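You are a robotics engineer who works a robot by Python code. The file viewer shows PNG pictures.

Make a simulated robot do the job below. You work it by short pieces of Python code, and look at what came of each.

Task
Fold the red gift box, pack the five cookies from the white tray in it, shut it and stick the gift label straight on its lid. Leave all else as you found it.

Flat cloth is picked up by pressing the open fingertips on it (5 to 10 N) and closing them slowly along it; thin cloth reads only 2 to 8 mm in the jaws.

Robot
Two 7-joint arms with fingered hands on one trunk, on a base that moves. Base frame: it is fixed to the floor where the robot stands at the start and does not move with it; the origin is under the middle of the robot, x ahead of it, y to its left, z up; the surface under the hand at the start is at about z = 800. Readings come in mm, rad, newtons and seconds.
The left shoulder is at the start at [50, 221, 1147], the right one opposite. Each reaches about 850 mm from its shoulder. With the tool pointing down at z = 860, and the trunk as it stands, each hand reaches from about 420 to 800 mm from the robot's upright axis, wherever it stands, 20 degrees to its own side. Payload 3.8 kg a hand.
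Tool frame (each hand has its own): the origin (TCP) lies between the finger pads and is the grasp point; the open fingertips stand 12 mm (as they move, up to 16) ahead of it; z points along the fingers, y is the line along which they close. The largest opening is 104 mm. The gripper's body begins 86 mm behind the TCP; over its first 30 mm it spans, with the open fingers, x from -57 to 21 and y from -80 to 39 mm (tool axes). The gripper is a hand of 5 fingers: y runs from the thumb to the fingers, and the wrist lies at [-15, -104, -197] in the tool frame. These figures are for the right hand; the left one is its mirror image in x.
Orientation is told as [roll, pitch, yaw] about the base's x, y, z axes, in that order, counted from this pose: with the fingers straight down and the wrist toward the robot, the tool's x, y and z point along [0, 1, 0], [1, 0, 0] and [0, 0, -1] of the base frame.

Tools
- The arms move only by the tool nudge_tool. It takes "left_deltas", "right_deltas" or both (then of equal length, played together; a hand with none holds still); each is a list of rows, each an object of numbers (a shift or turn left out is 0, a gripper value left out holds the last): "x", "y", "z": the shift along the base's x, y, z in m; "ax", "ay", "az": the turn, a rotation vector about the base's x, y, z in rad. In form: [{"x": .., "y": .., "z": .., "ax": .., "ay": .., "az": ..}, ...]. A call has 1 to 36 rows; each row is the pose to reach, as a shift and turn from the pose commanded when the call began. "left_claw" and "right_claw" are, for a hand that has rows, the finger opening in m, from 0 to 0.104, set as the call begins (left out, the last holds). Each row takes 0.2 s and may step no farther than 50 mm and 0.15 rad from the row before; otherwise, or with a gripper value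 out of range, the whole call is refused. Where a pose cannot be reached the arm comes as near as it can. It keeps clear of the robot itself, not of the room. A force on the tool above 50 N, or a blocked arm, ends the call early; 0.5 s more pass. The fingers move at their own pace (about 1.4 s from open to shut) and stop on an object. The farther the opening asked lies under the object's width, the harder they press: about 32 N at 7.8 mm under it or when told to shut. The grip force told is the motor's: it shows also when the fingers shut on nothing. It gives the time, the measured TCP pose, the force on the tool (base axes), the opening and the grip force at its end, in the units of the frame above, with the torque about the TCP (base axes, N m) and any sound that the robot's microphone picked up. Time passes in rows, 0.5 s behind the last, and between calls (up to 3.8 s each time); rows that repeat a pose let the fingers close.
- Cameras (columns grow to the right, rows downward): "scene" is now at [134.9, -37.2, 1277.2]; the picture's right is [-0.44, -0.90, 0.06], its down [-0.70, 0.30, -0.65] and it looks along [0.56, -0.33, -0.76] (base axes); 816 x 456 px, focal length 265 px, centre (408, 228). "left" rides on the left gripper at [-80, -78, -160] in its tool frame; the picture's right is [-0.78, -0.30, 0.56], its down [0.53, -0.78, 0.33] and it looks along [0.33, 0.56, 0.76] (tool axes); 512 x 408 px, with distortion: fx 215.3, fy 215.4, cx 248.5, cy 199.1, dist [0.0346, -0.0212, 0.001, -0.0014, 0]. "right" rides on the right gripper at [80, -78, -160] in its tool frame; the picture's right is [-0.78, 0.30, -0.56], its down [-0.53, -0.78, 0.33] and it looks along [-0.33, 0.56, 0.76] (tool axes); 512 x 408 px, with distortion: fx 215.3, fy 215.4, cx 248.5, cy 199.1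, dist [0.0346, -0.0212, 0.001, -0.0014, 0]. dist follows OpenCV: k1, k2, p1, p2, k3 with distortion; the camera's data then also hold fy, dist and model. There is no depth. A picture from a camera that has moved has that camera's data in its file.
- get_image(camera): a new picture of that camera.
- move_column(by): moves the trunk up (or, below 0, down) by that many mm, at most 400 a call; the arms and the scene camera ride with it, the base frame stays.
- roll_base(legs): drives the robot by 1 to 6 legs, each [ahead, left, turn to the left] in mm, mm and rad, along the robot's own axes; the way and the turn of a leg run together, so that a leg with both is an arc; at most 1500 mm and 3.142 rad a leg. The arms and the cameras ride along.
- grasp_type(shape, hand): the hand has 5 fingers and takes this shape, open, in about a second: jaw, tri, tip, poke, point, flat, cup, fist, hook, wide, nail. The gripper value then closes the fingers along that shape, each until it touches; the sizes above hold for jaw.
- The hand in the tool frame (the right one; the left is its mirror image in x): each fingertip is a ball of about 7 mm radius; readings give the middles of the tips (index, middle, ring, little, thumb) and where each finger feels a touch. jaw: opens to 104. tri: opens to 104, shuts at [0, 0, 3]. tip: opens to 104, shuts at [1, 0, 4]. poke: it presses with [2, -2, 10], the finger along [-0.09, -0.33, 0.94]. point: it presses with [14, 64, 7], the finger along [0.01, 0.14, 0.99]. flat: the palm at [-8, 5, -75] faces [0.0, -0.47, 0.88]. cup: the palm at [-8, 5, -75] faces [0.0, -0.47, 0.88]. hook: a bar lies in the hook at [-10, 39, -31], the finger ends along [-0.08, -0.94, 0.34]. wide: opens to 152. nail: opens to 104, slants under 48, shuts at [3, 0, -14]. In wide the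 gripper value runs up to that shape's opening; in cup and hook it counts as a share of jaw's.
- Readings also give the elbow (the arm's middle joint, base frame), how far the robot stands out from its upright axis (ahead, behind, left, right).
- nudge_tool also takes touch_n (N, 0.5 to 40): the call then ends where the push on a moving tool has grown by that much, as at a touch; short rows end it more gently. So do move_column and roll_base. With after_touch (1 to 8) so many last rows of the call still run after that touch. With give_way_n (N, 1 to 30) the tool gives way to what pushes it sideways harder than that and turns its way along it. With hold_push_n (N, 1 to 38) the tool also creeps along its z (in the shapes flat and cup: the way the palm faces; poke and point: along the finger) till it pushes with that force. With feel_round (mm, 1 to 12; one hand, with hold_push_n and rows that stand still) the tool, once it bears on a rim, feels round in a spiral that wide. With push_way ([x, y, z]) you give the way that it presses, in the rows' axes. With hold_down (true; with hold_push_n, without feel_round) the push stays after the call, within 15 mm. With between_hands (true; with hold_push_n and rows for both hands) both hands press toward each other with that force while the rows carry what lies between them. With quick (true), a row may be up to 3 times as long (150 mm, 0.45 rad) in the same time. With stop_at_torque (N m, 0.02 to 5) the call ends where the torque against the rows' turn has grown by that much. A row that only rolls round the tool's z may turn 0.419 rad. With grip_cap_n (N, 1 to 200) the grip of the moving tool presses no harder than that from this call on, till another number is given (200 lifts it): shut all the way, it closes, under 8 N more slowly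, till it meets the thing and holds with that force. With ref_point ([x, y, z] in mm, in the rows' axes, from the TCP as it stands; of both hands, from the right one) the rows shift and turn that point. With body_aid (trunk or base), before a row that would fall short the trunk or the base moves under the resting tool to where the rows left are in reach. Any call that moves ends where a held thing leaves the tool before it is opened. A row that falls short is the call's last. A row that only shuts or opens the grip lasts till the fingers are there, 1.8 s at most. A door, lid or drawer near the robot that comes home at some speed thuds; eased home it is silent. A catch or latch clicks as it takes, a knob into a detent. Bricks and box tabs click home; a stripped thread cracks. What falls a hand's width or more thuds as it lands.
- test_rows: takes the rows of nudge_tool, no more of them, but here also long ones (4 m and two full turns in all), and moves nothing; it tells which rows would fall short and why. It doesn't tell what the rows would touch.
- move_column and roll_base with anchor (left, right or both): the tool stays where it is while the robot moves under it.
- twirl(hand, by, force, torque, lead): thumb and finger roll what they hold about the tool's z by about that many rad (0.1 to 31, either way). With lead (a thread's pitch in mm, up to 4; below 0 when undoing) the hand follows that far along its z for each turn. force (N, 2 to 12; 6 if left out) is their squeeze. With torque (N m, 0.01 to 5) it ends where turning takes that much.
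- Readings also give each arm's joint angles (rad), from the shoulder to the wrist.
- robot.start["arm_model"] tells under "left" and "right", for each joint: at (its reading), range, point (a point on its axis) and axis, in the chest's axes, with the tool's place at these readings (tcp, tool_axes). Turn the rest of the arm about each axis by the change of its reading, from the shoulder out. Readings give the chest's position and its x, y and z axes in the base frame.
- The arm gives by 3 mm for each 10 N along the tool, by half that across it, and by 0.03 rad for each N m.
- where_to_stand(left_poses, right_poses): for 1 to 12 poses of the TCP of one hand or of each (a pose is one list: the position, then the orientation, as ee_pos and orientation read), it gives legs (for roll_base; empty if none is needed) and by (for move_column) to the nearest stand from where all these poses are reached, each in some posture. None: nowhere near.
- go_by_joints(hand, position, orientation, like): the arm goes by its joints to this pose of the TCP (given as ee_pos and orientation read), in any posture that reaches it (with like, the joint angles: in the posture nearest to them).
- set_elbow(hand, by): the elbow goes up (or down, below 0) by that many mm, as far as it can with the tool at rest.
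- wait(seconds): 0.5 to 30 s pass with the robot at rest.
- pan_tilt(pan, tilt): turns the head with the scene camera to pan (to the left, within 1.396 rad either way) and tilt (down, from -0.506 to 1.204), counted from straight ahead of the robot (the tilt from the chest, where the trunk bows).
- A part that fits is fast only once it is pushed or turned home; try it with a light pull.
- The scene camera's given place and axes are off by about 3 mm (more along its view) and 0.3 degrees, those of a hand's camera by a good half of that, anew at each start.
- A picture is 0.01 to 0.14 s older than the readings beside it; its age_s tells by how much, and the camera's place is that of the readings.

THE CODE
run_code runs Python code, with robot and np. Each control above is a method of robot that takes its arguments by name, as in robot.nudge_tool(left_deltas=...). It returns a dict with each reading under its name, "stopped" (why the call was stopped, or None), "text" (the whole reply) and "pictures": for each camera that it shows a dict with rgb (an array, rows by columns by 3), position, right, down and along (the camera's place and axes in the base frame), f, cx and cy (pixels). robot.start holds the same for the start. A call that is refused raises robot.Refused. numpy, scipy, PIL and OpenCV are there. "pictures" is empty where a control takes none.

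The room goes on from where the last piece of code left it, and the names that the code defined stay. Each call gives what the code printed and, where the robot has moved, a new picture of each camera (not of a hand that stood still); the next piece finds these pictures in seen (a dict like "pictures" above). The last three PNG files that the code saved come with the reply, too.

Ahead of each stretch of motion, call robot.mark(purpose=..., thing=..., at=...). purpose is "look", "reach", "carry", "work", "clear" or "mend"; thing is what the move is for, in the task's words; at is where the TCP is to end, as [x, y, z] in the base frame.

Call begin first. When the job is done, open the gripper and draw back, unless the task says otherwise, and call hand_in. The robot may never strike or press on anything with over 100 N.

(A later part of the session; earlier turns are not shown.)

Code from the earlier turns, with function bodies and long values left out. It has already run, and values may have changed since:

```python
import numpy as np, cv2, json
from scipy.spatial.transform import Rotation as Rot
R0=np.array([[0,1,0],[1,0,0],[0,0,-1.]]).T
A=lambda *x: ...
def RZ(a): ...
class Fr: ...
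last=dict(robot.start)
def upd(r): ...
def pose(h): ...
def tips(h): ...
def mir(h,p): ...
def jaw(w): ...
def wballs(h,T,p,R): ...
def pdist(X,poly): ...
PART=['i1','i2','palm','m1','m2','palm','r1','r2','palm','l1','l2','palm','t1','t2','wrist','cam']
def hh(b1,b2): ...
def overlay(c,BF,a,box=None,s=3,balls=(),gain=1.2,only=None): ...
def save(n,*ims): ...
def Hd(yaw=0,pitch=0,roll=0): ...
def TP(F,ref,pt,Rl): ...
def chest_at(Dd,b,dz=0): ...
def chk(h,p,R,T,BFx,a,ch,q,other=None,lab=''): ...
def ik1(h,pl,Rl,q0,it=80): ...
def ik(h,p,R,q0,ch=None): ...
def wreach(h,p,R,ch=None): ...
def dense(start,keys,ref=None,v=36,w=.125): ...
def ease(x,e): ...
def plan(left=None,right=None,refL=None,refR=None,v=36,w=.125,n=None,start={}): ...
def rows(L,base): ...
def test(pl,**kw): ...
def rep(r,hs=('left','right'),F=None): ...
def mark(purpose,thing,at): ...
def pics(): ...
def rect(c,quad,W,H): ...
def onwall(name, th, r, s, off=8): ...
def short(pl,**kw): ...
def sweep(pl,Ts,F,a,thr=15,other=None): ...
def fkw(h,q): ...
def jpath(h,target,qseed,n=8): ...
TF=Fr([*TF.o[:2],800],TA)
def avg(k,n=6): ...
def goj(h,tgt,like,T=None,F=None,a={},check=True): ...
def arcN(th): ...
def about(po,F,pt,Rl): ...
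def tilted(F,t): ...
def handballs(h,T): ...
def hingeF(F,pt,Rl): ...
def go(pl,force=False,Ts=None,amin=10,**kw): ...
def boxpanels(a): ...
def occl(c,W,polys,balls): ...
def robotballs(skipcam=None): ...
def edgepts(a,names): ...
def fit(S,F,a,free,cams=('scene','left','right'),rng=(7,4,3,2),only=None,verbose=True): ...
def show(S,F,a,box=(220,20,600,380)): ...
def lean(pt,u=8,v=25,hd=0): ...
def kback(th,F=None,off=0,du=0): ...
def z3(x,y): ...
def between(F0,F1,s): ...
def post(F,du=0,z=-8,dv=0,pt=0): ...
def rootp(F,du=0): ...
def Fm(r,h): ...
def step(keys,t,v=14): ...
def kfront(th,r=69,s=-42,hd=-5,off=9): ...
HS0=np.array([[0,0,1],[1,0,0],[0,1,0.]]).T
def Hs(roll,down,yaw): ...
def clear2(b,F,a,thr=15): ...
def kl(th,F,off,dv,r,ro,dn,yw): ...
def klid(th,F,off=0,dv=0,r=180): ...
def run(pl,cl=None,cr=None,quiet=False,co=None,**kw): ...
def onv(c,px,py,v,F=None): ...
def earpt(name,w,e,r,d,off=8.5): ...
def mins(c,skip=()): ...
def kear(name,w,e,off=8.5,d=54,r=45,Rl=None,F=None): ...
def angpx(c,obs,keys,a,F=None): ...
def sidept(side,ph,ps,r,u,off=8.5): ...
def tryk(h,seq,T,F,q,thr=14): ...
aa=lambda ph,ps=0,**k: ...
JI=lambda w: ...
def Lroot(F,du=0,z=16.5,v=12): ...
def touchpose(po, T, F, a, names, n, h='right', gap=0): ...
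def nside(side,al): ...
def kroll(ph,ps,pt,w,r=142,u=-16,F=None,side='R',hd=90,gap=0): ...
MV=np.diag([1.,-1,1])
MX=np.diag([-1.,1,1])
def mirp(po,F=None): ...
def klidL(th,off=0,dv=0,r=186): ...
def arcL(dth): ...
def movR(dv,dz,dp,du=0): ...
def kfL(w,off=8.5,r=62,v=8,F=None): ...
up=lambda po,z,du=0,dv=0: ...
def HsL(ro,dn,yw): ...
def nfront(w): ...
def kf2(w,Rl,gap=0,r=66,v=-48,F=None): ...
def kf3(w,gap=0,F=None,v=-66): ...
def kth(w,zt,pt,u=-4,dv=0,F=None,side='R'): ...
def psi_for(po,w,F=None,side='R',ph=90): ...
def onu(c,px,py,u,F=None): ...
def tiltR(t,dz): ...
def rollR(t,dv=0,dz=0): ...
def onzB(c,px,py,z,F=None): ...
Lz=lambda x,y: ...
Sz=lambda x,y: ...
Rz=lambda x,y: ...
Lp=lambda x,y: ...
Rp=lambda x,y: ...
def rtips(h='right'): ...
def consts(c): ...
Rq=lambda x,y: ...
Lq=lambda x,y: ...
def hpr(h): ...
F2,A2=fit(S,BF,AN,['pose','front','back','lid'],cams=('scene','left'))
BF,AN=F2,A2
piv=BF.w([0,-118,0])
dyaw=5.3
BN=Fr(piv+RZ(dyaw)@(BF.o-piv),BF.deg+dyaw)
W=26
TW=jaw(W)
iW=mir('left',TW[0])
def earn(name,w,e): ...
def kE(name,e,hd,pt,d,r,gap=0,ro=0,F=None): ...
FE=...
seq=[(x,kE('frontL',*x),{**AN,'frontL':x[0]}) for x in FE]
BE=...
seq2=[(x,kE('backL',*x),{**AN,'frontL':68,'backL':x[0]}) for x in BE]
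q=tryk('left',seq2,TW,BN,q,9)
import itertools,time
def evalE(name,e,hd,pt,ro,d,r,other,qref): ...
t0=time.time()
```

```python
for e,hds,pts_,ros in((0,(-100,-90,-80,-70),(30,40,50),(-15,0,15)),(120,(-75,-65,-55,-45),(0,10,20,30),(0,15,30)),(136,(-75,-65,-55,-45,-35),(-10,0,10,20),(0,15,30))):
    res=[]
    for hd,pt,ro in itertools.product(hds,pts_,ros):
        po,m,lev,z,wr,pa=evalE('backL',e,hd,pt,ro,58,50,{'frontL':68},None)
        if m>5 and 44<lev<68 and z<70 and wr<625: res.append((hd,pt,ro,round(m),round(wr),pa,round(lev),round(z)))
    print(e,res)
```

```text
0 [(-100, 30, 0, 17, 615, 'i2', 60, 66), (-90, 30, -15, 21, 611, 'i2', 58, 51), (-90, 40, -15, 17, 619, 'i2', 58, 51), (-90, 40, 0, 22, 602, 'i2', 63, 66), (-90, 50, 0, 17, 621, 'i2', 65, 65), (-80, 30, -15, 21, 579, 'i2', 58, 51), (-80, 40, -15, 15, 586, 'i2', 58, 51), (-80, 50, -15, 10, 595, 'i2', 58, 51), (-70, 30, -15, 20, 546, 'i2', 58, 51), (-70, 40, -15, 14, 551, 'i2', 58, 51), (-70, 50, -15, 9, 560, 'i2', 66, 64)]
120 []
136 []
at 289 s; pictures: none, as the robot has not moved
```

```python
for e in(120,136):
  for hd,pt,ro in((-90,20,15),(-80,20,15),(-70,20,15),(-70,10,25),(-80,10,25),(-90,10,30),(-60,10,20),(-80,30,30),(-90,30,30),(-70,-5,20)):
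    po=kE('backL',e,hd,pt,58,50,0,ro);a={**AN,'frontL':68,'backL':e}
    print(e,hd,pt,ro,round(wreach('left',*po)),clear2(wballs('left',TW,*po),BN,a,10),BN.l(po[0]+po[1]@iW).round())
```

```text
120 -90 20 15 451 {'backL:m2': 8, 'backL:r2': 0, 'backL:l2': 0} [ 17. 107.  54.]
120 -80 20 15 422 {'backL:m2': 5, 'backL:r2': 0, 'backL:l2': 2} [ 19. 103.  54.]
120 -70 20 15 394 {'backL:i2': 7, 'backL:m2': 2, 'backL:r2': 0, 'backL:l2': 5} [ 22. 100.  53.]
120 -70 10 25 359 {'frontL:t2': 8, 'backL:i2': 6, 'backL:m2': 0, 'backL:r2': 0, 'backL:l2': 8} [ 21. 101.  53.]
120 -80 10 25 381 {'backL:m2': 3, 'backL:r2': 0, 'backL:l2': 6} [ 19. 104.  54.]
120 -90 10 30 394 {'backL:m2': 6, 'backL:r2': 0, 'backL:l2': 7} [ 18. 105.  54.]
120 -60 10 20 351 {'frontL:t2': 0, 'backL:i2': 3, 'backL:m2': 0, 'backL:r2': 2} [ 22. 100.  53.]
120 -80 30 30 421 {'backL:i2': 8, 'backL:m2': 3, 'backL:r2': 0, 'backL:l2': 9} [ 21. 100.  53.]
120 -90 30 30 452 {'backL:m2': 5, 'backL:r2': 0, 'backL:l2': 8} [ 19. 104.  54.]
120 -70 -5 20 365 {'frontL:t2': 9, 'backL:i2': 7, 'backL:m1': 8, 'backL:m2': 0, 'backL:r2': 0, 'backL:l2': 8} [ 17. 108.  54.]
136 -90 20 15 447 {'backL:r2': 4, 'backL:l2': 0} [15. 97. 54.]
136 -80 20 15 420 {'backL:r2': 2, 'backL:l2': 0} [19. 93. 54.]
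136 -70 20 15 395 {'frontL:t2': 8, 'backL:m2': 6, 'backL:r2': 0, 'backL:l2': 1} [23. 89. 53.]
136 -70 10 25 362 {'frontL:t2': 6, 'backL:m2': 5, 'backL:r2': 0, 'backL:l2': 5} [23. 89. 53.]
136 -80 10 25 382 {'backL:m2': 8, 'backL:r2': 0, 'backL:l2': 4} [21. 91. 53.]
136 -90 10 30 394 {'backL:m2': 8, 'backL:r2': 0, 'backL:l2': 6} [20. 92. 54.]
136 -60 10 20 355 {'frontL:t2': 3, 'backL:i2': 10, 'backL:m2': 3, 'backL:r2': 0, 'backL:l2': 5} [25. 87. 53.]
136 -80 30 30 421 {'backL:m2': 6, 'backL:r2': 0, 'backL:l2': 7} [23. 89. 53.]
136 -90 30 30 451 {'backL:m2': 8, 'backL:r2': 0, 'backL:l2': 6} [20. 92. 53.]
136 -70 -5 20 368 {'frontL:t2': 9, 'backL:m2': 5, 'backL:r2': 0, 'backL:l2': 4} [18. 94. 54.]
at 289 s; pictures: none, as the robot has not moved
```

```python
def turnrows(h,lifts,angs,extra=None):
    p,R=pose(h);o=[]
    for i,(z,a_) in enumerate(zip(lifts,angs)):
        d=(piv+RZ(a_)@(p-piv)-p+[0,0,z])/1000;Rr=RZ(a_)
        if extra is not None: Rr=Rr@Rot.from_rotvec(extra*min(1,(i+1)/2)).as_matrix()
        rv=Rot.from_matrix(Rr).as_rotvec();o.append(dict(x=d[0],y=d[1],z=d[2],ax=rv[0],ay=rv[1],az=rv[2]))
    return o
angs=[0,.6,2.4,4.4,5.6]
mark('work','red gift box (turn it for the left side)',piv+RZ(5.6)@(pose('left')[0]-piv))
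r=upd(robot.nudge_tool(left_deltas=turnrows('left',[7,11.5,11.5,11.5,11.5],angs),right_deltas=turnrows('right',[6,10.5,10.5,10.5,10.5],angs,BF.R@A(0,.055,0))));rep(r)
S={k:avg(k,4) for k in('left','right','scene')}
F2,A2=fit(S,BN,AN,['pose','front','back','lid'],cams=('scene','left'),rng=(10,7,4,3,2));print(hpr('right'),hpr('left'))
```

```text
stopped: None t 290.7
  left B [-29.4  51.9  15.2] F [2.6 1.9 8.5] M [-0.3  -0.19  0.12] w 81.3 g 0.0 q [ 0.6  0.5 -0.7  1.8  1.1 -1.4 -0.6]
  right B [   5.  -116.7   24.2] F [-2.1  0.7 16.4] M [-0.45  0.41 -0.21] w 8.4 g 22.1 q [ 0.4  0.7 -0.4  1.9  1.3 -1.2 -1.4]
  > left_touch: [-, [8.0, 50.1, 11.6], -, -, -]
  > right_touch: [[4.3, 8.7, 2.2], [-10.3, 6.0, 1.8], [-26.5, 5.5, -1.0], -, [3.2, -1.7, 2.4]]
  > left joints allow a turn about the tool's z of: [2.793, -2.269]
  > right joints allow a turn about the tool's z of: [1.571, -3.491]
  > stops so far: 1
fit: table [42.5 16.8  0.5] yaw 0.25 {'front': '85.1±0.3', 'back': '87.9±0.7', 'lid': '-5.4±1.0'} {'scene': 374, 'left': 89} med 0.28
(np.float64(102.5), np.float64(4.4), np.float64(-26.4)) (np.float64(-74.5), np.float64(-0.5), np.float64(0.9))
at 291 s; pictures: scene, right, left
```

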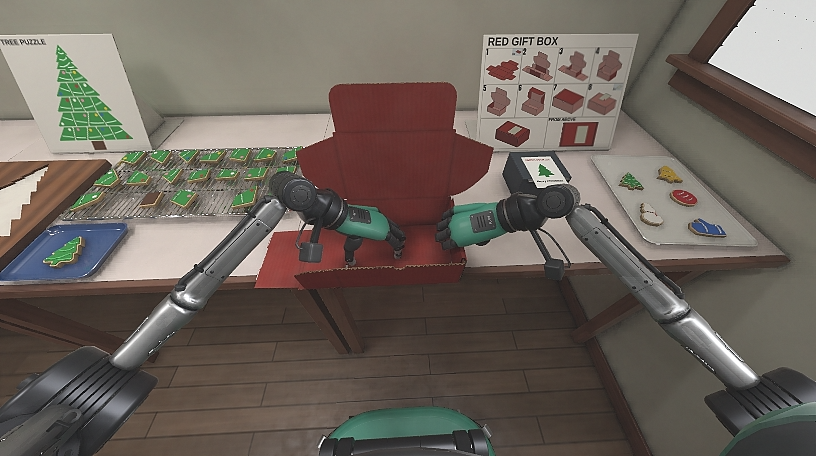

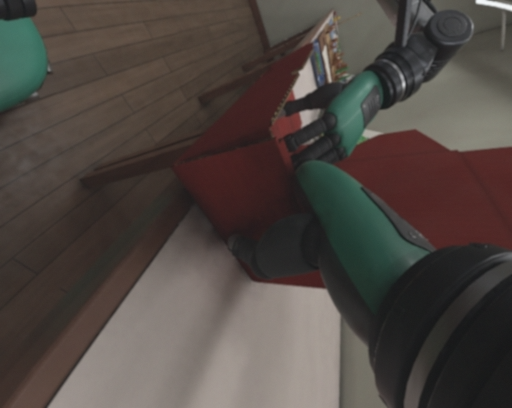

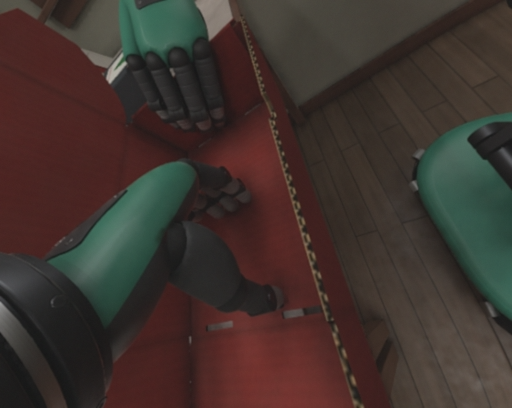

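```python
BF,AN=F2,A2;BN=BF
pR=pose('right');pL=pose('left');T80=jaw(80)
kHR=TP(BF,[0,0,0],[-6,-48,20],Hd(86,0))
kr=[up(pR,6),TP(BF,[0,0,0],[0,-117,62],Hd(94,3,-18)),TP(BF,[0,0,0],[-4,-108,110],Hd(90,1,-8)),TP(BF,[0,0,0],[-6,-62,108],Hd(87,0,-2)),up(kHR,50),kHR]
kl=[up(pL,14),TP(BF,[0,0,0],[-14,95,48],Hd(-78,4,0)),TP(BF,[0,0,0],[10,190,72],Hd(-80,18,-4)),TP(BF,[0,0,0],[38,236,68],Hd(-80,28,-8))]
pl=plan(left=kl,right=kr,v=34);print(short(pl))
print(sweep({h:pl[h][2:] for h in pl},{'left':T80,'right':T80},BF,AN,thr=12))
```

```text
N=9 every row is in reach
{'hands': (98, 'm1', 'm2', 0), 'r:sideR': (10, 't1', 5), 'r:ridgeR': (4, 't1', 5), 'r:inR': (4, 't1', 5), 'l:dustL': (9, 'l1', 4), 'r:frontR': (7, 't1', 6), 'r:base': (7, 'm2', 6), 'r:table': (10, 'm2', 6)}
at 291 s; pictures: scene
```

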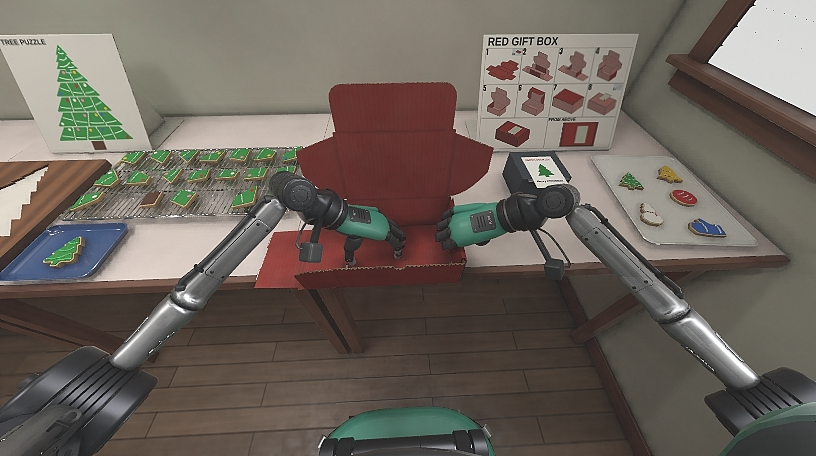

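```python
T64=jaw(64)
kHR=TP(BF,[0,0,0],[-4,-41,20],Hd(87,0))
print(clear2(wballs('right',T64,*up(kHR,-7)),BF,AN,20))
for ps in(70,90,110,130): print(ps,{k_:v for k_,v in clear2(wballs('right',T64,*up(kHR,-7)),BF,{'sideL':90,'inL':ps},25).items() if 'inL' in k_})
kr=[up(pR,6),TP(BF,[0,0,0],[0,-117,62],Hd(94,3,-18)),TP(BF,[0,0,0],[-4,-108,112],Hd(90,1,-8)),TP(BF,[0,0,0],[-4,-52,110],Hd(87,0,-2)),up(kHR,50),kHR]
kl=[up(pL,14),TP(BF,[0,0,0],[-20,95,48],Hd(-78,4,0)),TP(BF,[0,0,0],[0,190,72],Hd(-80,18,-4)),TP(BF,[0,0,0],[30,240,68],Hd(-80,28,-8))]
pl=plan(left=kl,right=kr,v=28);print(short(pl))
print(sweep({h:pl[h][2:] for h in pl},{'left':T80,'right':T64},BF,AN,thr=12))
```

```text
{'base:i2': 0, 'base:m2': 0, 'base:r2': 4, 'base:l2': 20, 'base:t2': 1, 'frontR:t1': 14, 'frontR:t2': 16, 'backR:t1': 18, 'sideR:t1': 17, 'sideR:t2': 19, 'ridgeR:t1': 16, 'ridgeR:t2': 18, 'inR:t1': 11, 'inR:t2': 13, 'table:m2': 3}
70 {}
90 {'inL:i1': 25, 'inL:m1': 21, 'inL:palm': 25, 'inL:r1': 23, 'inL:l1': 24}
110 {'inL:i1': 20, 'inL:i2': 21, 'inL:m1': 15, 'inL:m2': 16, 'inL:r1': 15, 'inL:r2': 15, 'inL:l1': 20, 'inL:l2': 21}
130 {}
N=10 every row is in reach
{'hands': (95, 'm1', 'm1', 0), 'r:ridgeR': (11, 't1', 6), 'r:inR': (11, 't1', 6), 'r:base': (7, 'm2', 7), 'r:table': (10, 'm2', 7)}
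at 291 s; pictures: scene
```

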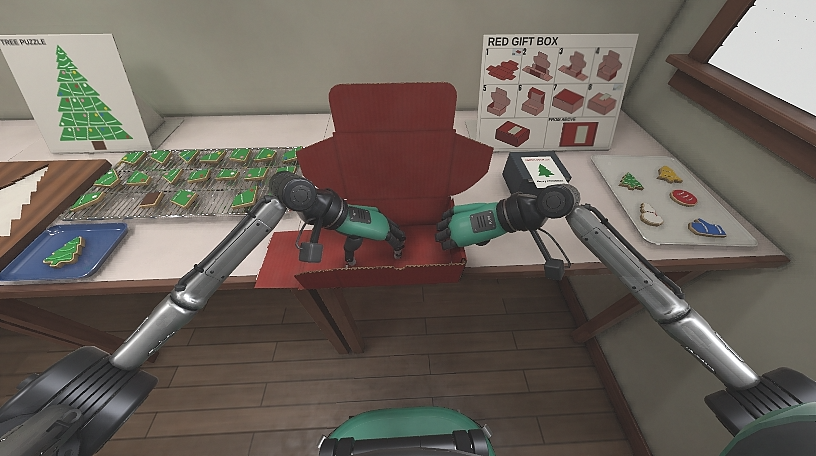

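```python
pl={'left':[pL]+pl['left'],'right':[pR]+pl['right']}
mark('reach','red gift box (hold base; left back ear)',kHR[0])
r=run(pl,cr=64,grip_cap_n=200,co={'left':[0,0,-5],'right':[0,0,-5]})
print(hpr('right'),hpr('left'))
S={k:avg(k,4) for k in('left','right','scene')}
F2,A2=fit(S,BF,AN,['pose','front','back','lid'],rng=(10,7,4,3,2));show(S,F2,A2)
```

```text
stopped: None t 293.9
  left B [ 29.7 241.3  64.6] F [ 0.2  0.1 -0.2] M [-0.01 -0.    0.  ] w 79.6 g 0.0 q [ 0.6  0.7 -0.2  1.4  1.8 -1.6 -1.2]
  right B [ -3.6 -41.2  15.3] F [0.1 0.1 4.1] M [-0.2   0.02 -0.04] w 63.4 g 0.0 q [ 0.7  0.5 -0.7  1.7  1.2 -1.4 -0.8]
  > right_touch: [-, -, -, -, [3.9, -44.7, 10.5]]
  > left joints allow a turn about the tool's z of: [1.745, -4.014]
  > right joints allow a turn about the tool's z of: [2.443, -2.443]
  > stops so far: 1
  off left [-0.3  1.3 -3.4] 1.5
  off right [ 0.4 -0.2 -4.7] 0.6
(np.float64(87.1), np.float64(0.6), np.float64(-0.2)) (np.float64(-80.8), np.float64(27.0), np.float64(-8.6))
fit: table [39.  15.2  0.5] yaw 0.82 {'front': '86.5±0.2', 'back': '85.7±0.5', 'lid': '-2.5±0.7'} {'scene': 456, 'left': 182, 'right': 119} med 0.49
at 294 s; pictures: scene, right, left, t1.png, t2.png
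```

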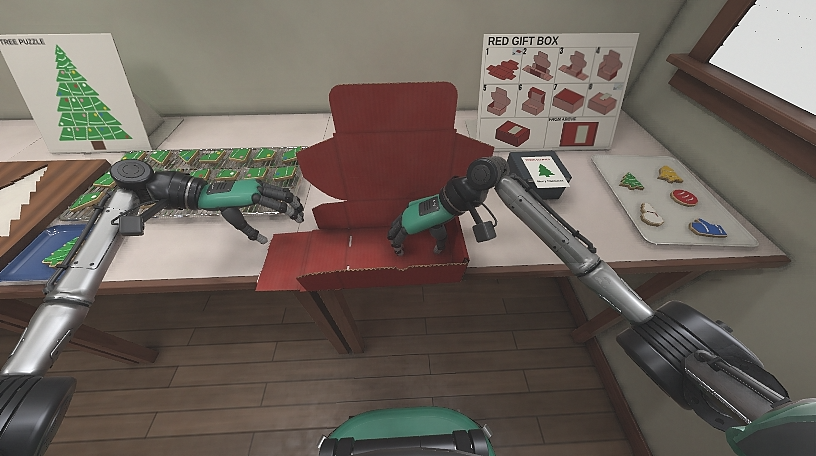

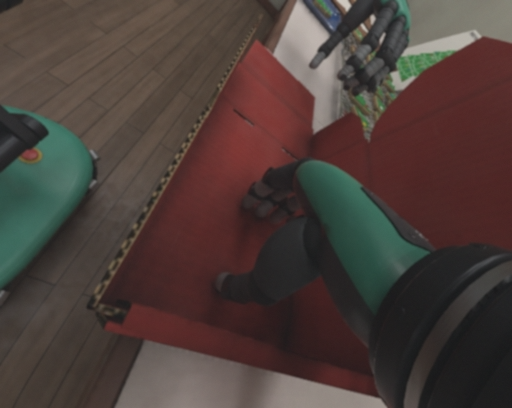

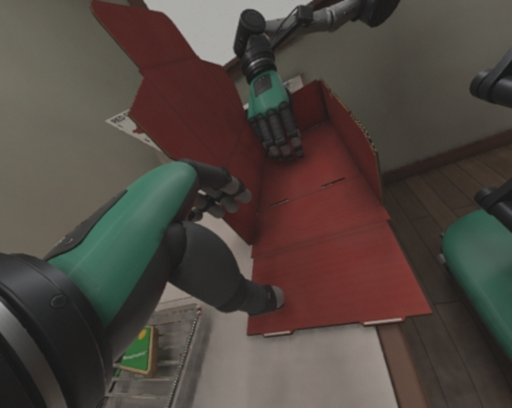

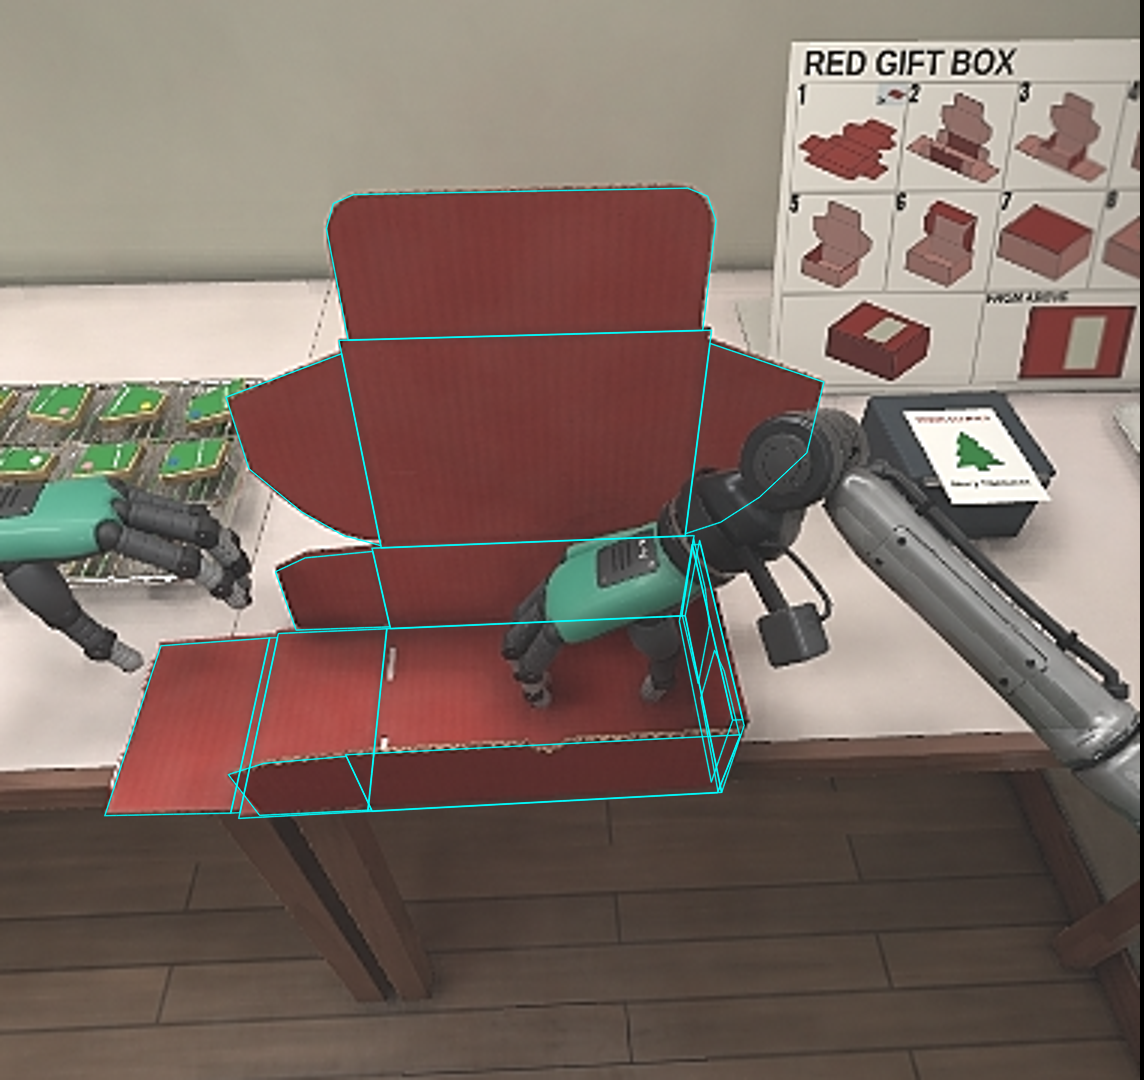

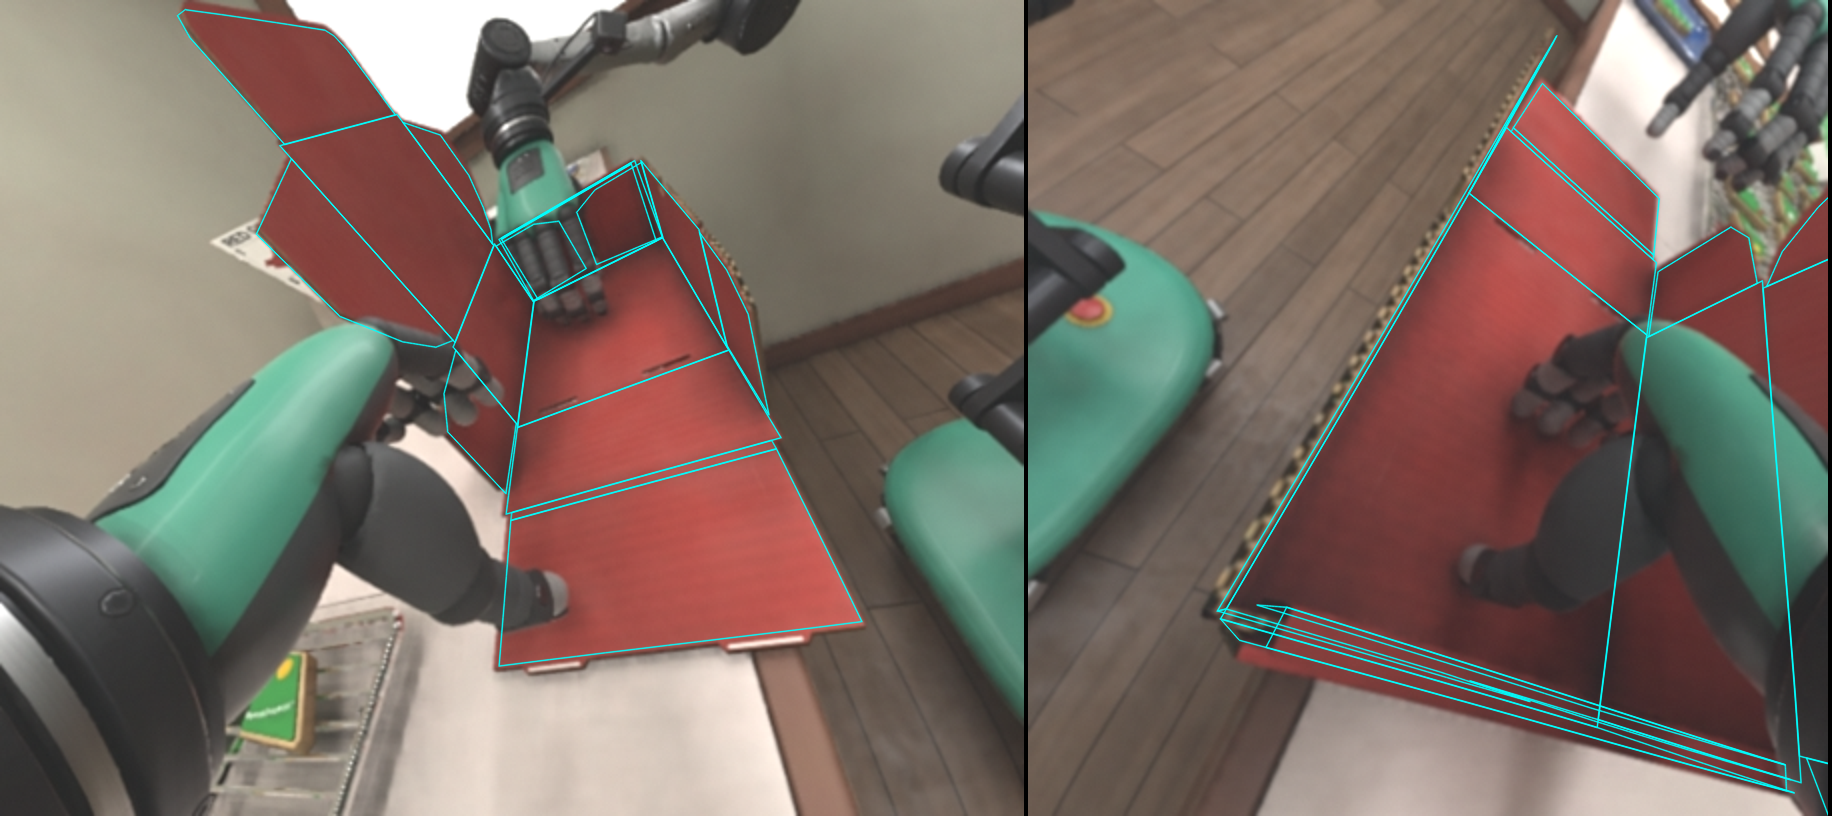

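```python
BF,AN=F2,A2;BN=BF
mark('work','red gift box (hold base)',pose('right')[0])
r=upd(robot.nudge_tool(right_deltas=[{}]*4,hold_push_n=26,push_way=[0,0,-1],hold_down=True));rep(r,('right',))
S={k:avg(k,3) for k in('left','right','scene')}
BF,AN=fit(S,BF,AN,['pose','front','back','lid']);BN=BF
BE=[(0,-78,35,58,48,0,-12),(22,-80,39,58,48,0,-5),(45,-82,42,58,48,0,3),(75,-78,42,58,48,0,15),(100,-70,35,58,48,0,18),(120,-57,28,63,48,0,20),(136,-45,22,65,48,0,20)]
def kEE(name,x): return kE(name,x[0],x[1],x[2],x[3],x[4],x[5],x[6])
seq2=[(x,kEE('backL',x),{**AN,'backL':x[0]}) for x in BE]
q=tryk('left',seq2,TW,BN,np.array(last['left_joint angles']),10)
for s_ in seq2: print([BN.l(s_[1][0]+s_[1][1]@t).round().tolist() for t in mir('left',TW)])
```

```text
stopped: None t 295.2
  right B [  0.4 -39.4  14. ] F [-2.5 -1.  26. ] M [-0.64  0.21  0.01] w 63.7 g 0.1 q [ 0.7  0.5 -0.7  1.7  1.2 -1.4 -0.8]
  > left_mean force: [0.22, 0.06, 0.17]
  > right_mean force: [-1.29, 0.51, 20.87]
  > right_still pressing with: 26
  > right_touch: [[10.3, 41.6, 12.7], [-7.4, 38.2, 11.9], -, -, [4.9, -45.0, 10.9]]
  > right joints allow a turn about the tool's z of: [2.618, -2.443]
  > stops so far: 1
fit: table [38.9 15.   0.5] yaw 0.88 {'front': '86.8±0.2', 'back': '85.6±0.5', 'lid': '-2.5±0.8'} {'scene': 445, 'left': 135, 'right': 116} med 0.49
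(0, -78, 35, 58, 48, 0, -12) [ 0.7  0.5 -0.2  1.1  1.8 -1.5 -1.3] e 0 0.0 mg 0.53 wr 566 elb [-210.  380.  150.] {'backL:i2': 0}
(22, -80, 39, 58, 48, 0, -5) [ 0.6  0.5 -0.2  1.2  1.9 -1.5 -1.4] e 0 0.0 mg 0.55 wr 546 elb [-240.  380.  140.] {'backL:i2': 0}
(45, -82, 42, 58, 48, 0, 3) [ 0.5  0.5 -0.1  1.3  1.9 -1.4 -1.5] e 0 0.0 mg 0.57 wr 527 elb [-260.  380.  120.] {'backL:i2': 0}
(75, -78, 42, 58, 48, 0, 15) [ 0.3  0.5 -0.1  1.6  1.9 -1.3 -1.6] e 0 0.0 mg 0.75 wr 476 elb [-310.  380.  110.] {'backL:i2': 0, 'backL:m2': 7}
(100, -70, 35, 58, 48, 0, 18) [ 0.1  0.6 -0.1  1.9  1.6 -1.  -1.4] e 0 0.0 mg 0.64 wr 416 elb [-350.  390.  100.] {'backL:i2': 0, 'backL:m2': 3, 'backL:r2': 6}
(120, -57, 28, 63, 48, 0, 20) [ 0.1  0.6 -0.2  2.1  1.  -0.8 -0.9] e 0 0.0 mg 0.39 wr 357 elb [-370.  390.  100.] {'backL:i2': 0, 'backL:m2': 0, 'backL:r2': 2}
(136, -45, 22, 65, 48, 0, 20) [ 0.1  0.4 -0.3  2.2  0.5 -1.  -0.5] e 0 0.0 mg 0.3 wr 332 elb [-370.  340.   80.] {'backL:i2': 2, 'backL:m2': 0, 'backL:r2': 1, 'backL:l2': 9}
[[90.0, 173.0, 48.0], [106.0, 176.0, 44.0], [122.0, 181.0, 45.0], [137.0, 192.0, 53.0], [84.0, 206.0, 25.0]]
[[68.0, 172.0, 50.0], [84.0, 175.0, 48.0], [100.0, 179.0, 51.0], [115.0, 190.0, 60.0], [66.0, 204.0, 24.0]]
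[[46.0, 162.0, 52.0], [63.0, 164.0, 52.0], [79.0, 168.0, 57.0], [92.0, 179.0, 68.0], [49.0, 194.0, 25.0]]
[[28.0, 138.0, 53.0], [44.0, 141.0, 57.0], [58.0, 146.0, 65.0], [67.0, 157.0, 79.0], [34.0, 171.0, 29.0]]
[[23.0, 113.0, 53.0], [38.0, 119.0, 58.0], [51.0, 125.0, 67.0], [59.0, 135.0, 83.0], [23.0, 150.0, 34.0]]
[[23.0, 91.0, 53.0], [36.0, 99.0, 59.0], [47.0, 108.0, 68.0], [52.0, 118.0, 85.0], [13.0, 128.0, 38.0]]
[[29.0, 75.0, 53.0], [40.0, 86.0, 58.0], [50.0, 97.0, 68.0], [53.0, 107.0, 85.0], [9.0, 110.0, 41.0]]
at 295 s; pictures: scene
```

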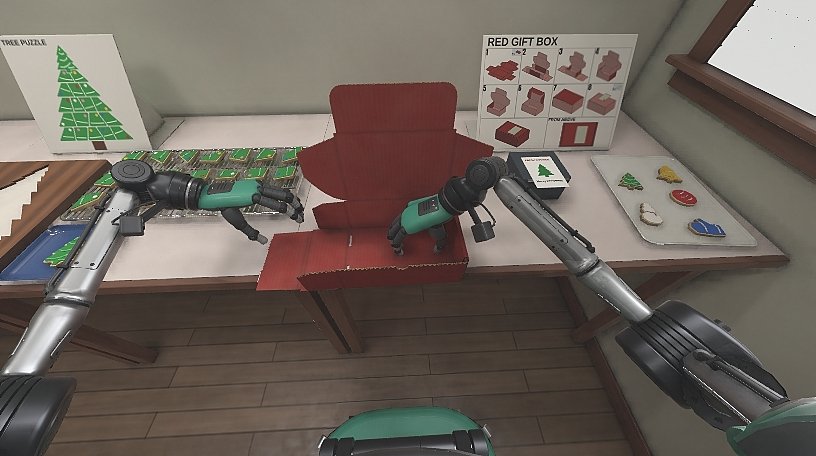

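```python
Rb=seq2[0][1][1]
k=[(BF.w([86,222,58])-Rb@iW,Rb),(BF.w([101,200,51])-Rb@iW,Rb),(BF.w([98,176,48])-Rb@iW,Rb)]+[s_[1] for s_ in seq2[1:]]
pl=plan(left=k,refL=iW,v=20,w=.11);print(short(pl))
print(sweep({'left':pl['left'][:6]},{'left':TW},BF,AN,thr=14));print(sweep({'left':pl['left'][:3]},{'left':T80},BF,AN,thr=14))
print({k_:v for k_,v in sweep(pl,{'left':TW},BF,AN,thr=12).items()})
mark('work','red gift box (fold left back ear)',k[-1][0])
r=go(pl,Ts={'left':TW},cl=W);rtips('left')
S={k:avg(k,3) for k in('left','right','scene')}
F2,A2=fit(S,BF,{**AN,'backL':134},['backL'],rng=(10,7,4,3));show(S,F2,A2)
```

```text
N=19 every row is in reach
{'hands': (161, 'i2', 'r1', 5), 'l:rack': (0, 't2', 3), 'l:backL': (10, 'i2', 5)}
{'hands': (175, 'i2', 'r1', 0), 'l:backL': (12, 'i2', 2)}
{'hands': (42, 'i1', 'm1', 18), 'l:rack': (0, 't2', 3), 'l:backL': (-8, 'i2', 6)}
Traceback (most recent call last):
  File "code179", line 7, in <module>
    r=go(pl,Ts={'left':TW},cl=W);rtips('left')
  File "code43", line 7, in go
    if bad and not force: raise Exception('not run: '+str(bad))
                          ^^^^^^^^^^^^^^^^^^^^^^^^^^^^^^^^^^^^^
Exception: not run: {'l:rack': (0, 't2', 3)}
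at 295 s; pictures: scene
```

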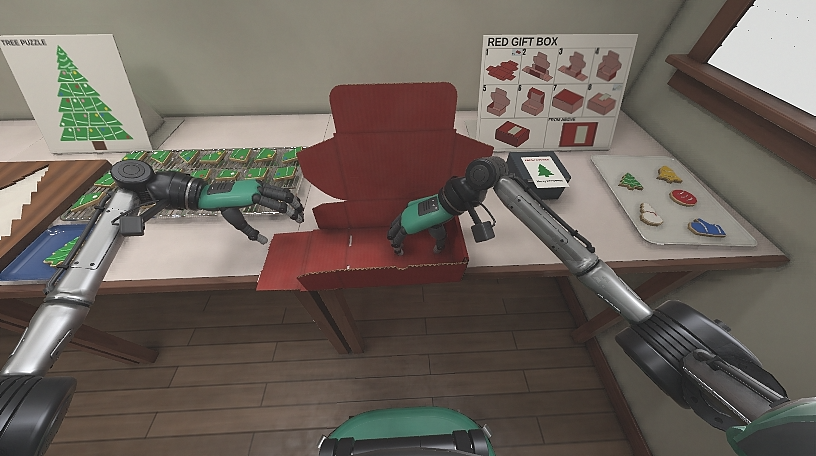

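```python
k=[(BF.w([76,214,80])-Rb@iW,Rb),(BF.w([100,197,72])-Rb@iW,Rb),(BF.w([98,176,53])-Rb@iW,Rb)]+[s_[1] for s_ in seq2[1:]]
pl=plan(left=k,refL=iW,v=19,w=.11);print(short(pl))
print(sweep({'left':pl['left'][:6]},{'left':TW},BF,AN,thr=20));print(sweep({'left':pl['left'][:2]},{'left':T80},BF,AN,thr=20));print(sweep({'left':pl['left'][:4]},{'left':jaw(50)},BF,AN,thr=20))
print([BF.l(x[0]+x[1]@iW).round().tolist() for x in pl['left'][:8]])
```

```text
N=19 every row is in reach
{'hands': (161, 'i2', 'r1', 5), 'l:backL': (10, 'i2', 5), 'l:rack': (15, 't2', 5)}
{'hands': (173, 'i2', 'r1', 0)}
{'hands': (180, 'i2', 'r1', 3), 'l:backL': (17, 'i2', 3), 'l:rack': (11, 't2', 3)}
[[40.0, 222.0, 75.0], [58.0, 220.0, 79.0], [75.0, 214.0, 80.0], [93.0, 205.0, 77.0], [101.0, 192.0, 69.0], [99.0, 177.0, 54.0], [85.0, 174.0, 51.0], [65.0, 171.0, 50.0]]
at 295 s; pictures: scene
```

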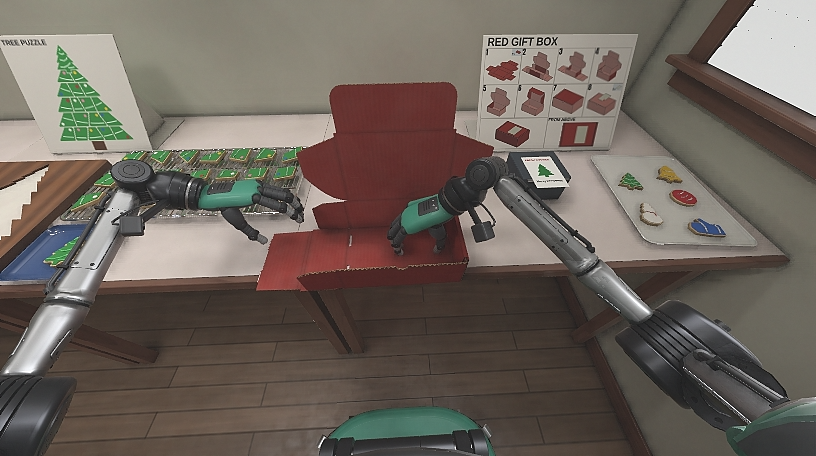

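```python
mark('work','red gift box (fold left back ear)',k[-1][0])
r=go(pl,Ts={'left':TW},cl=W);rtips('left')
S={k:avg(k,3) for k in('left','right','scene')}
F2,A2=fit(S,BF,{**AN,'backL':134},['backL'],rng=(10,7,4,3));show(S,F2,A2)
```

```text
stopped: None t 300.1
  left B [20.2 93.3 51.1] F [-0.2  0.9 -0.1] M [ 0.02 -0.04 -0.01] w 26.3 g 0.2 q [ 0.   0.3 -0.3  2.2  0.4 -1.  -0.6]
  > left_touch: [-, [12.4, 42.4, -2.8], -, -, -]
  > right_still pressing with: 26
  > right_touch: [[10.1, 42.2, 12.2], [-6.9, 39.5, 12.1], -, -, [4.6, -45.3, 10.9]]
  > left joints allow a turn about the tool's z of: [4.538, -0.349]
  > stops so far: 1
left tips [[28.8, 74.5, 53.1], [41.4, 85.9, 57.7], [50.0, 97.0, 68.1], [54.8, 103.8, 84.7], [9.7, 109.3, 41.9]] 
 touch [None, [51.0, 70.2, 72.8], None, None, None]
fit: table [38.9 15.   0.5] yaw 0.88 {'backL': '145.6±1.5'} {'scene': 319, 'left': 87, 'right': 106} med 0.57
at 300 s; pictures: scene, left, t1.png, t2.png
```

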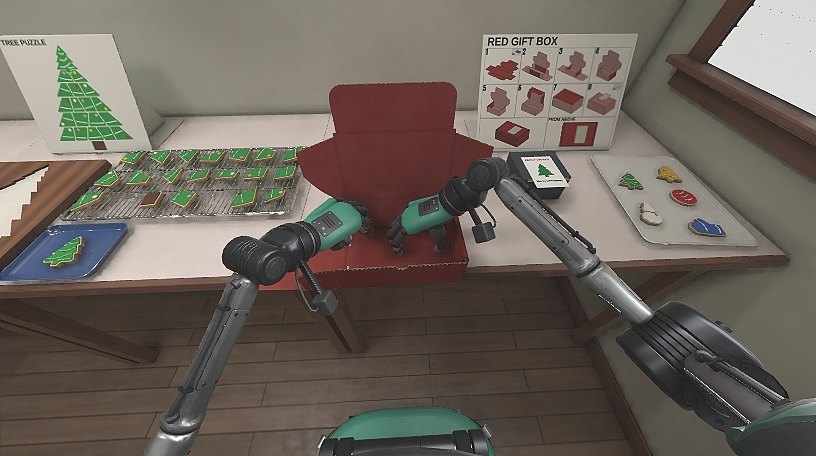

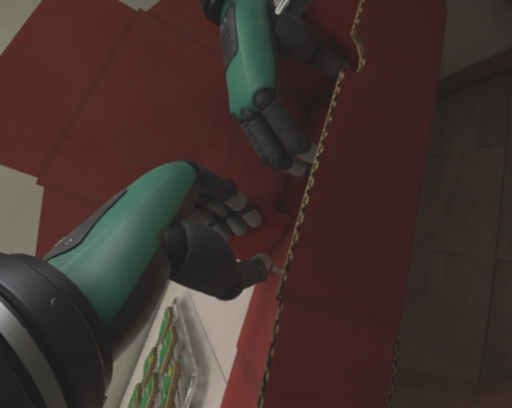

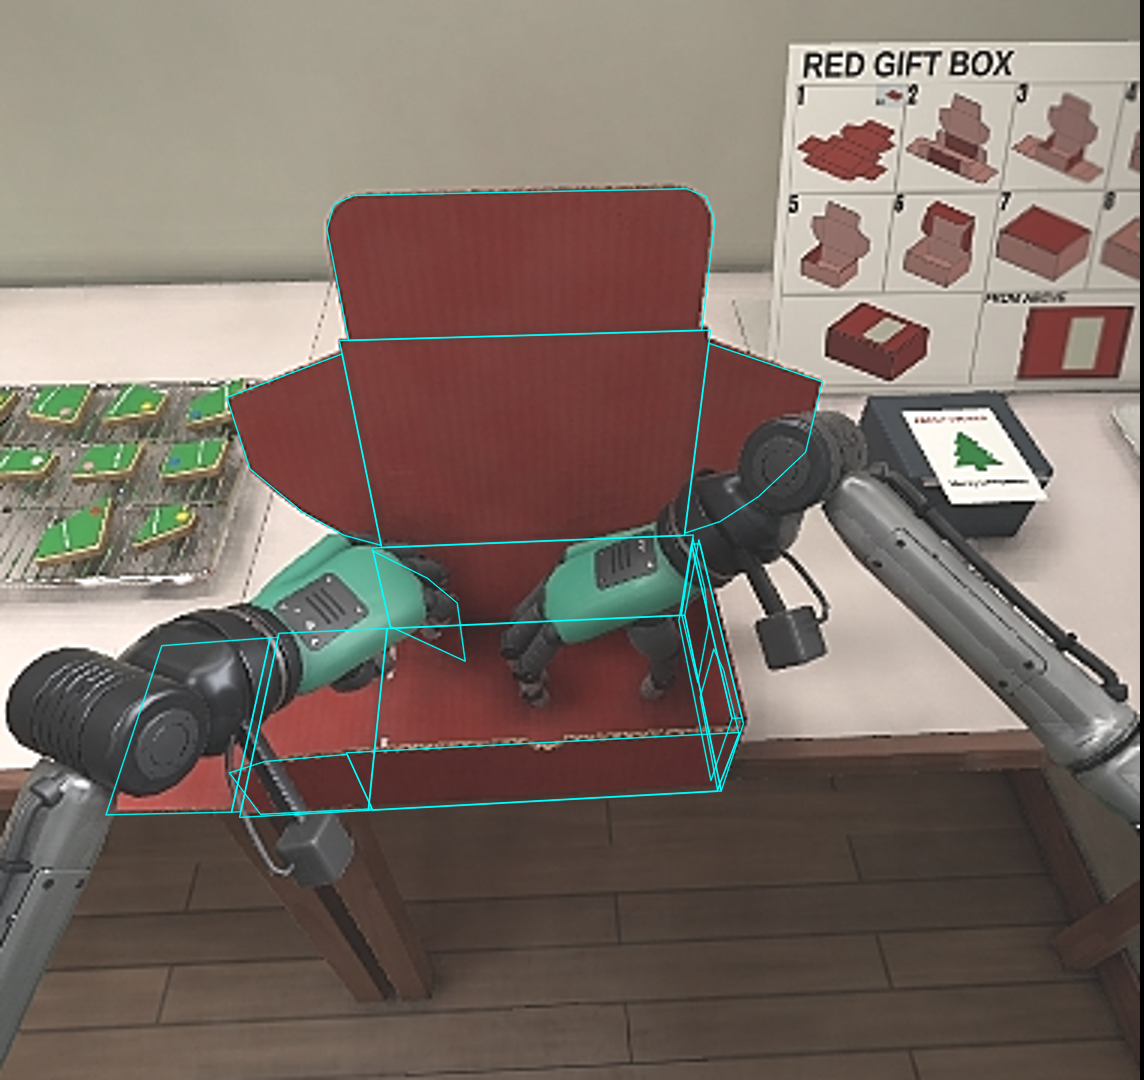

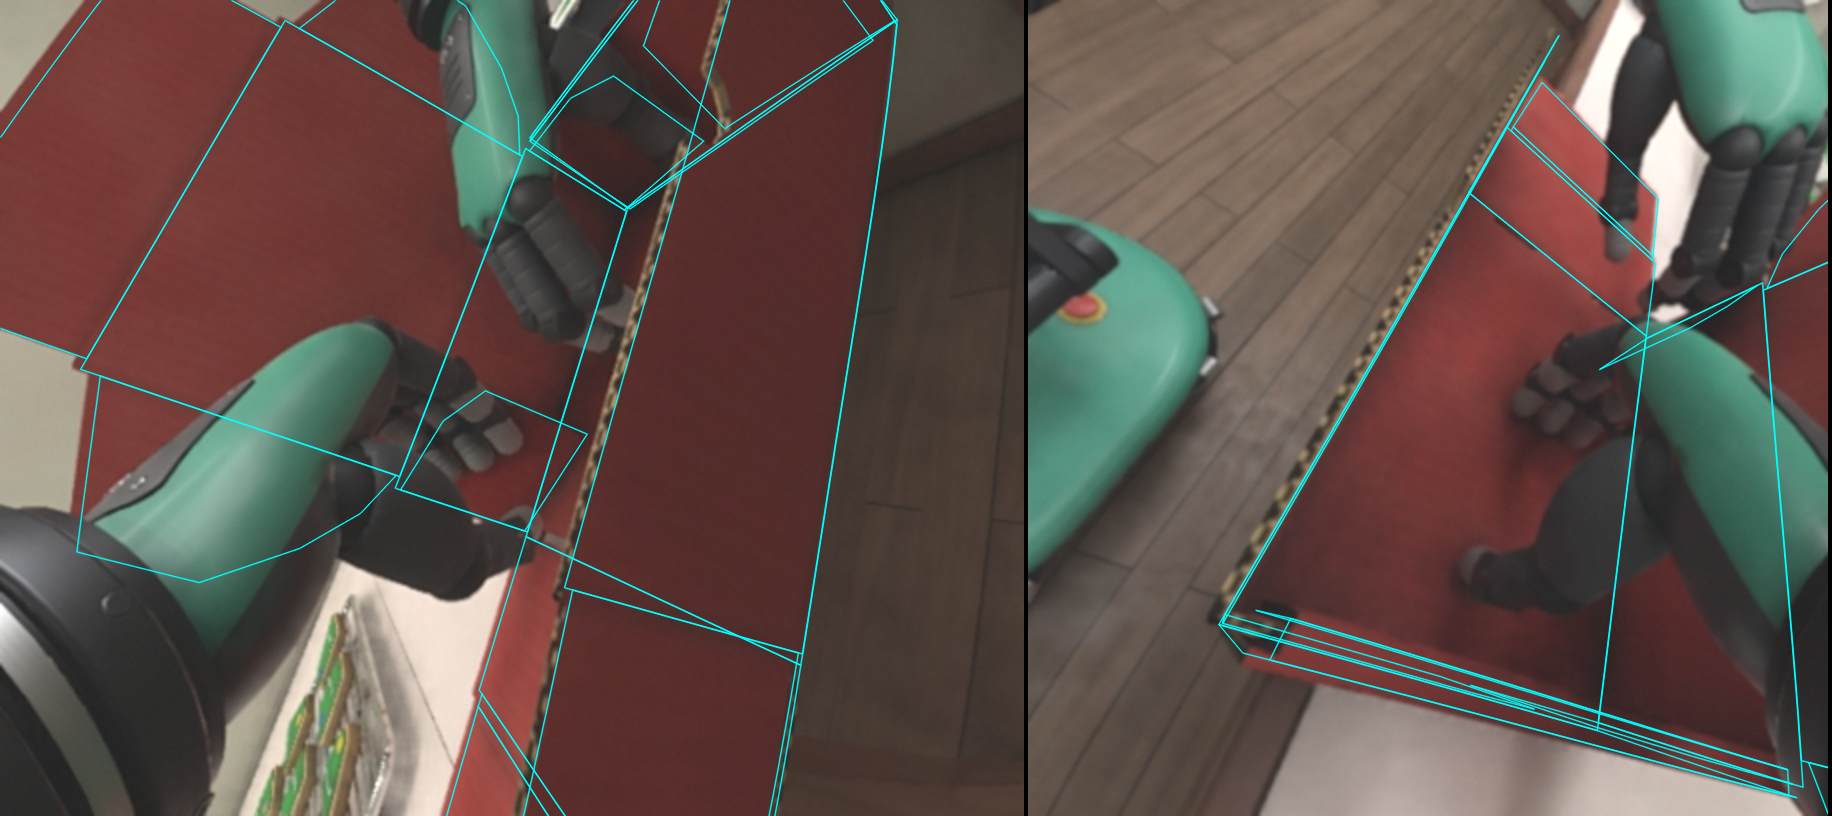

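```python
hb=BF.w([83,114.8,70]);p0=pose('left')
def abz(po,c,deg): return c+RZ(deg)@(po[0]-c),RZ(deg)@po[1]
def shift(po,du,dv,dz=0): return up(po,dz,du,dv)
k=[shift(abz(p0,hb,x),0,-x*.15) for x in(6,12,18)]
pl=plan(left=k,refL=iW,n=5);print(short(pl))
print(sweep(pl,{'left':TW},BF,AN,thr=20), wreach('left',*k[-1]))
print([BF.l(k[-1][0]+k[-1][1]@t).round().tolist() for t in tips('left')],BF.l(k[-1][0]+k[-1][1]@A(12.4,42.4,-2.8)))
```

```text
N=5 every row is in reach
{'hands': (25, 'i2', 'r1', 4), 'l:back': (17, 'r2', 4), 'l:lid': (18, 'r2', 4)} 338.6300910761982
[[44.0, 57.0, 53.0], [52.0, 72.0, 58.0], [57.0, 85.0, 68.0], [60.0, 93.0, 85.0], [15.0, 84.0, 42.0]] [66.38786621 59.76826686 72.78228022]
at 300 s; pictures: scene
```

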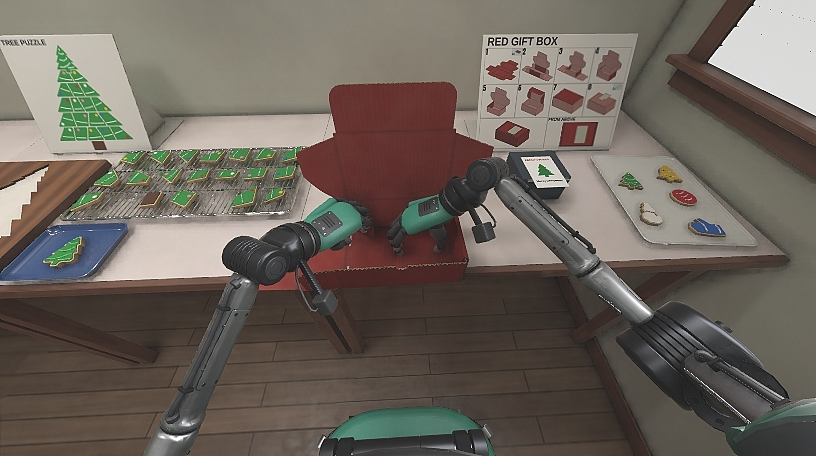

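```python
mark('work','red gift box (fold left back ear)',k[-1][0])
r=run(pl,touch_n=4);rtips('left')
S={k:avg(k,3) for k in('left','right','scene')}
save('t1.png',overlay(S['left'],BF,None,(100,60,360,340),4,gain=2.2),overlay(S['scene'],BF,None,(300,160,450,300),6,gain=1.6))
```

```text
stopped: None t 301.7
  left B [31.2 72.2 51.8] F [-1.1  0.2  0.9] M [-0.01 -0.03  0.05] w 26.3 g 0.1 q [ 0.1  0.2 -0.4  2.2 -0.1 -1.  -0.1]
  > left_touch: [-, [11.7, 40.7, -2.4], -, -, -]
  > right_still pressing with: 26
  > right_touch: [-, [-6.8, 39.3, 11.8], -, -, [3.2, -46.3, 11.1]]
  > left joints allow a turn about the tool's z of: [4.363, -0.349]
  > stops so far: 1
left tips [[45.2, 57.0, 54.0], [53.7, 71.9, 58.5], [58.3, 85.1, 68.8], [60.7, 93.3, 85.2], [16.3, 84.0, 42.4]] 
 touch [None, [66.2, 60.4, 72.5], None, None, None]
at 302 s; pictures: scene, right, left, t1.png
```

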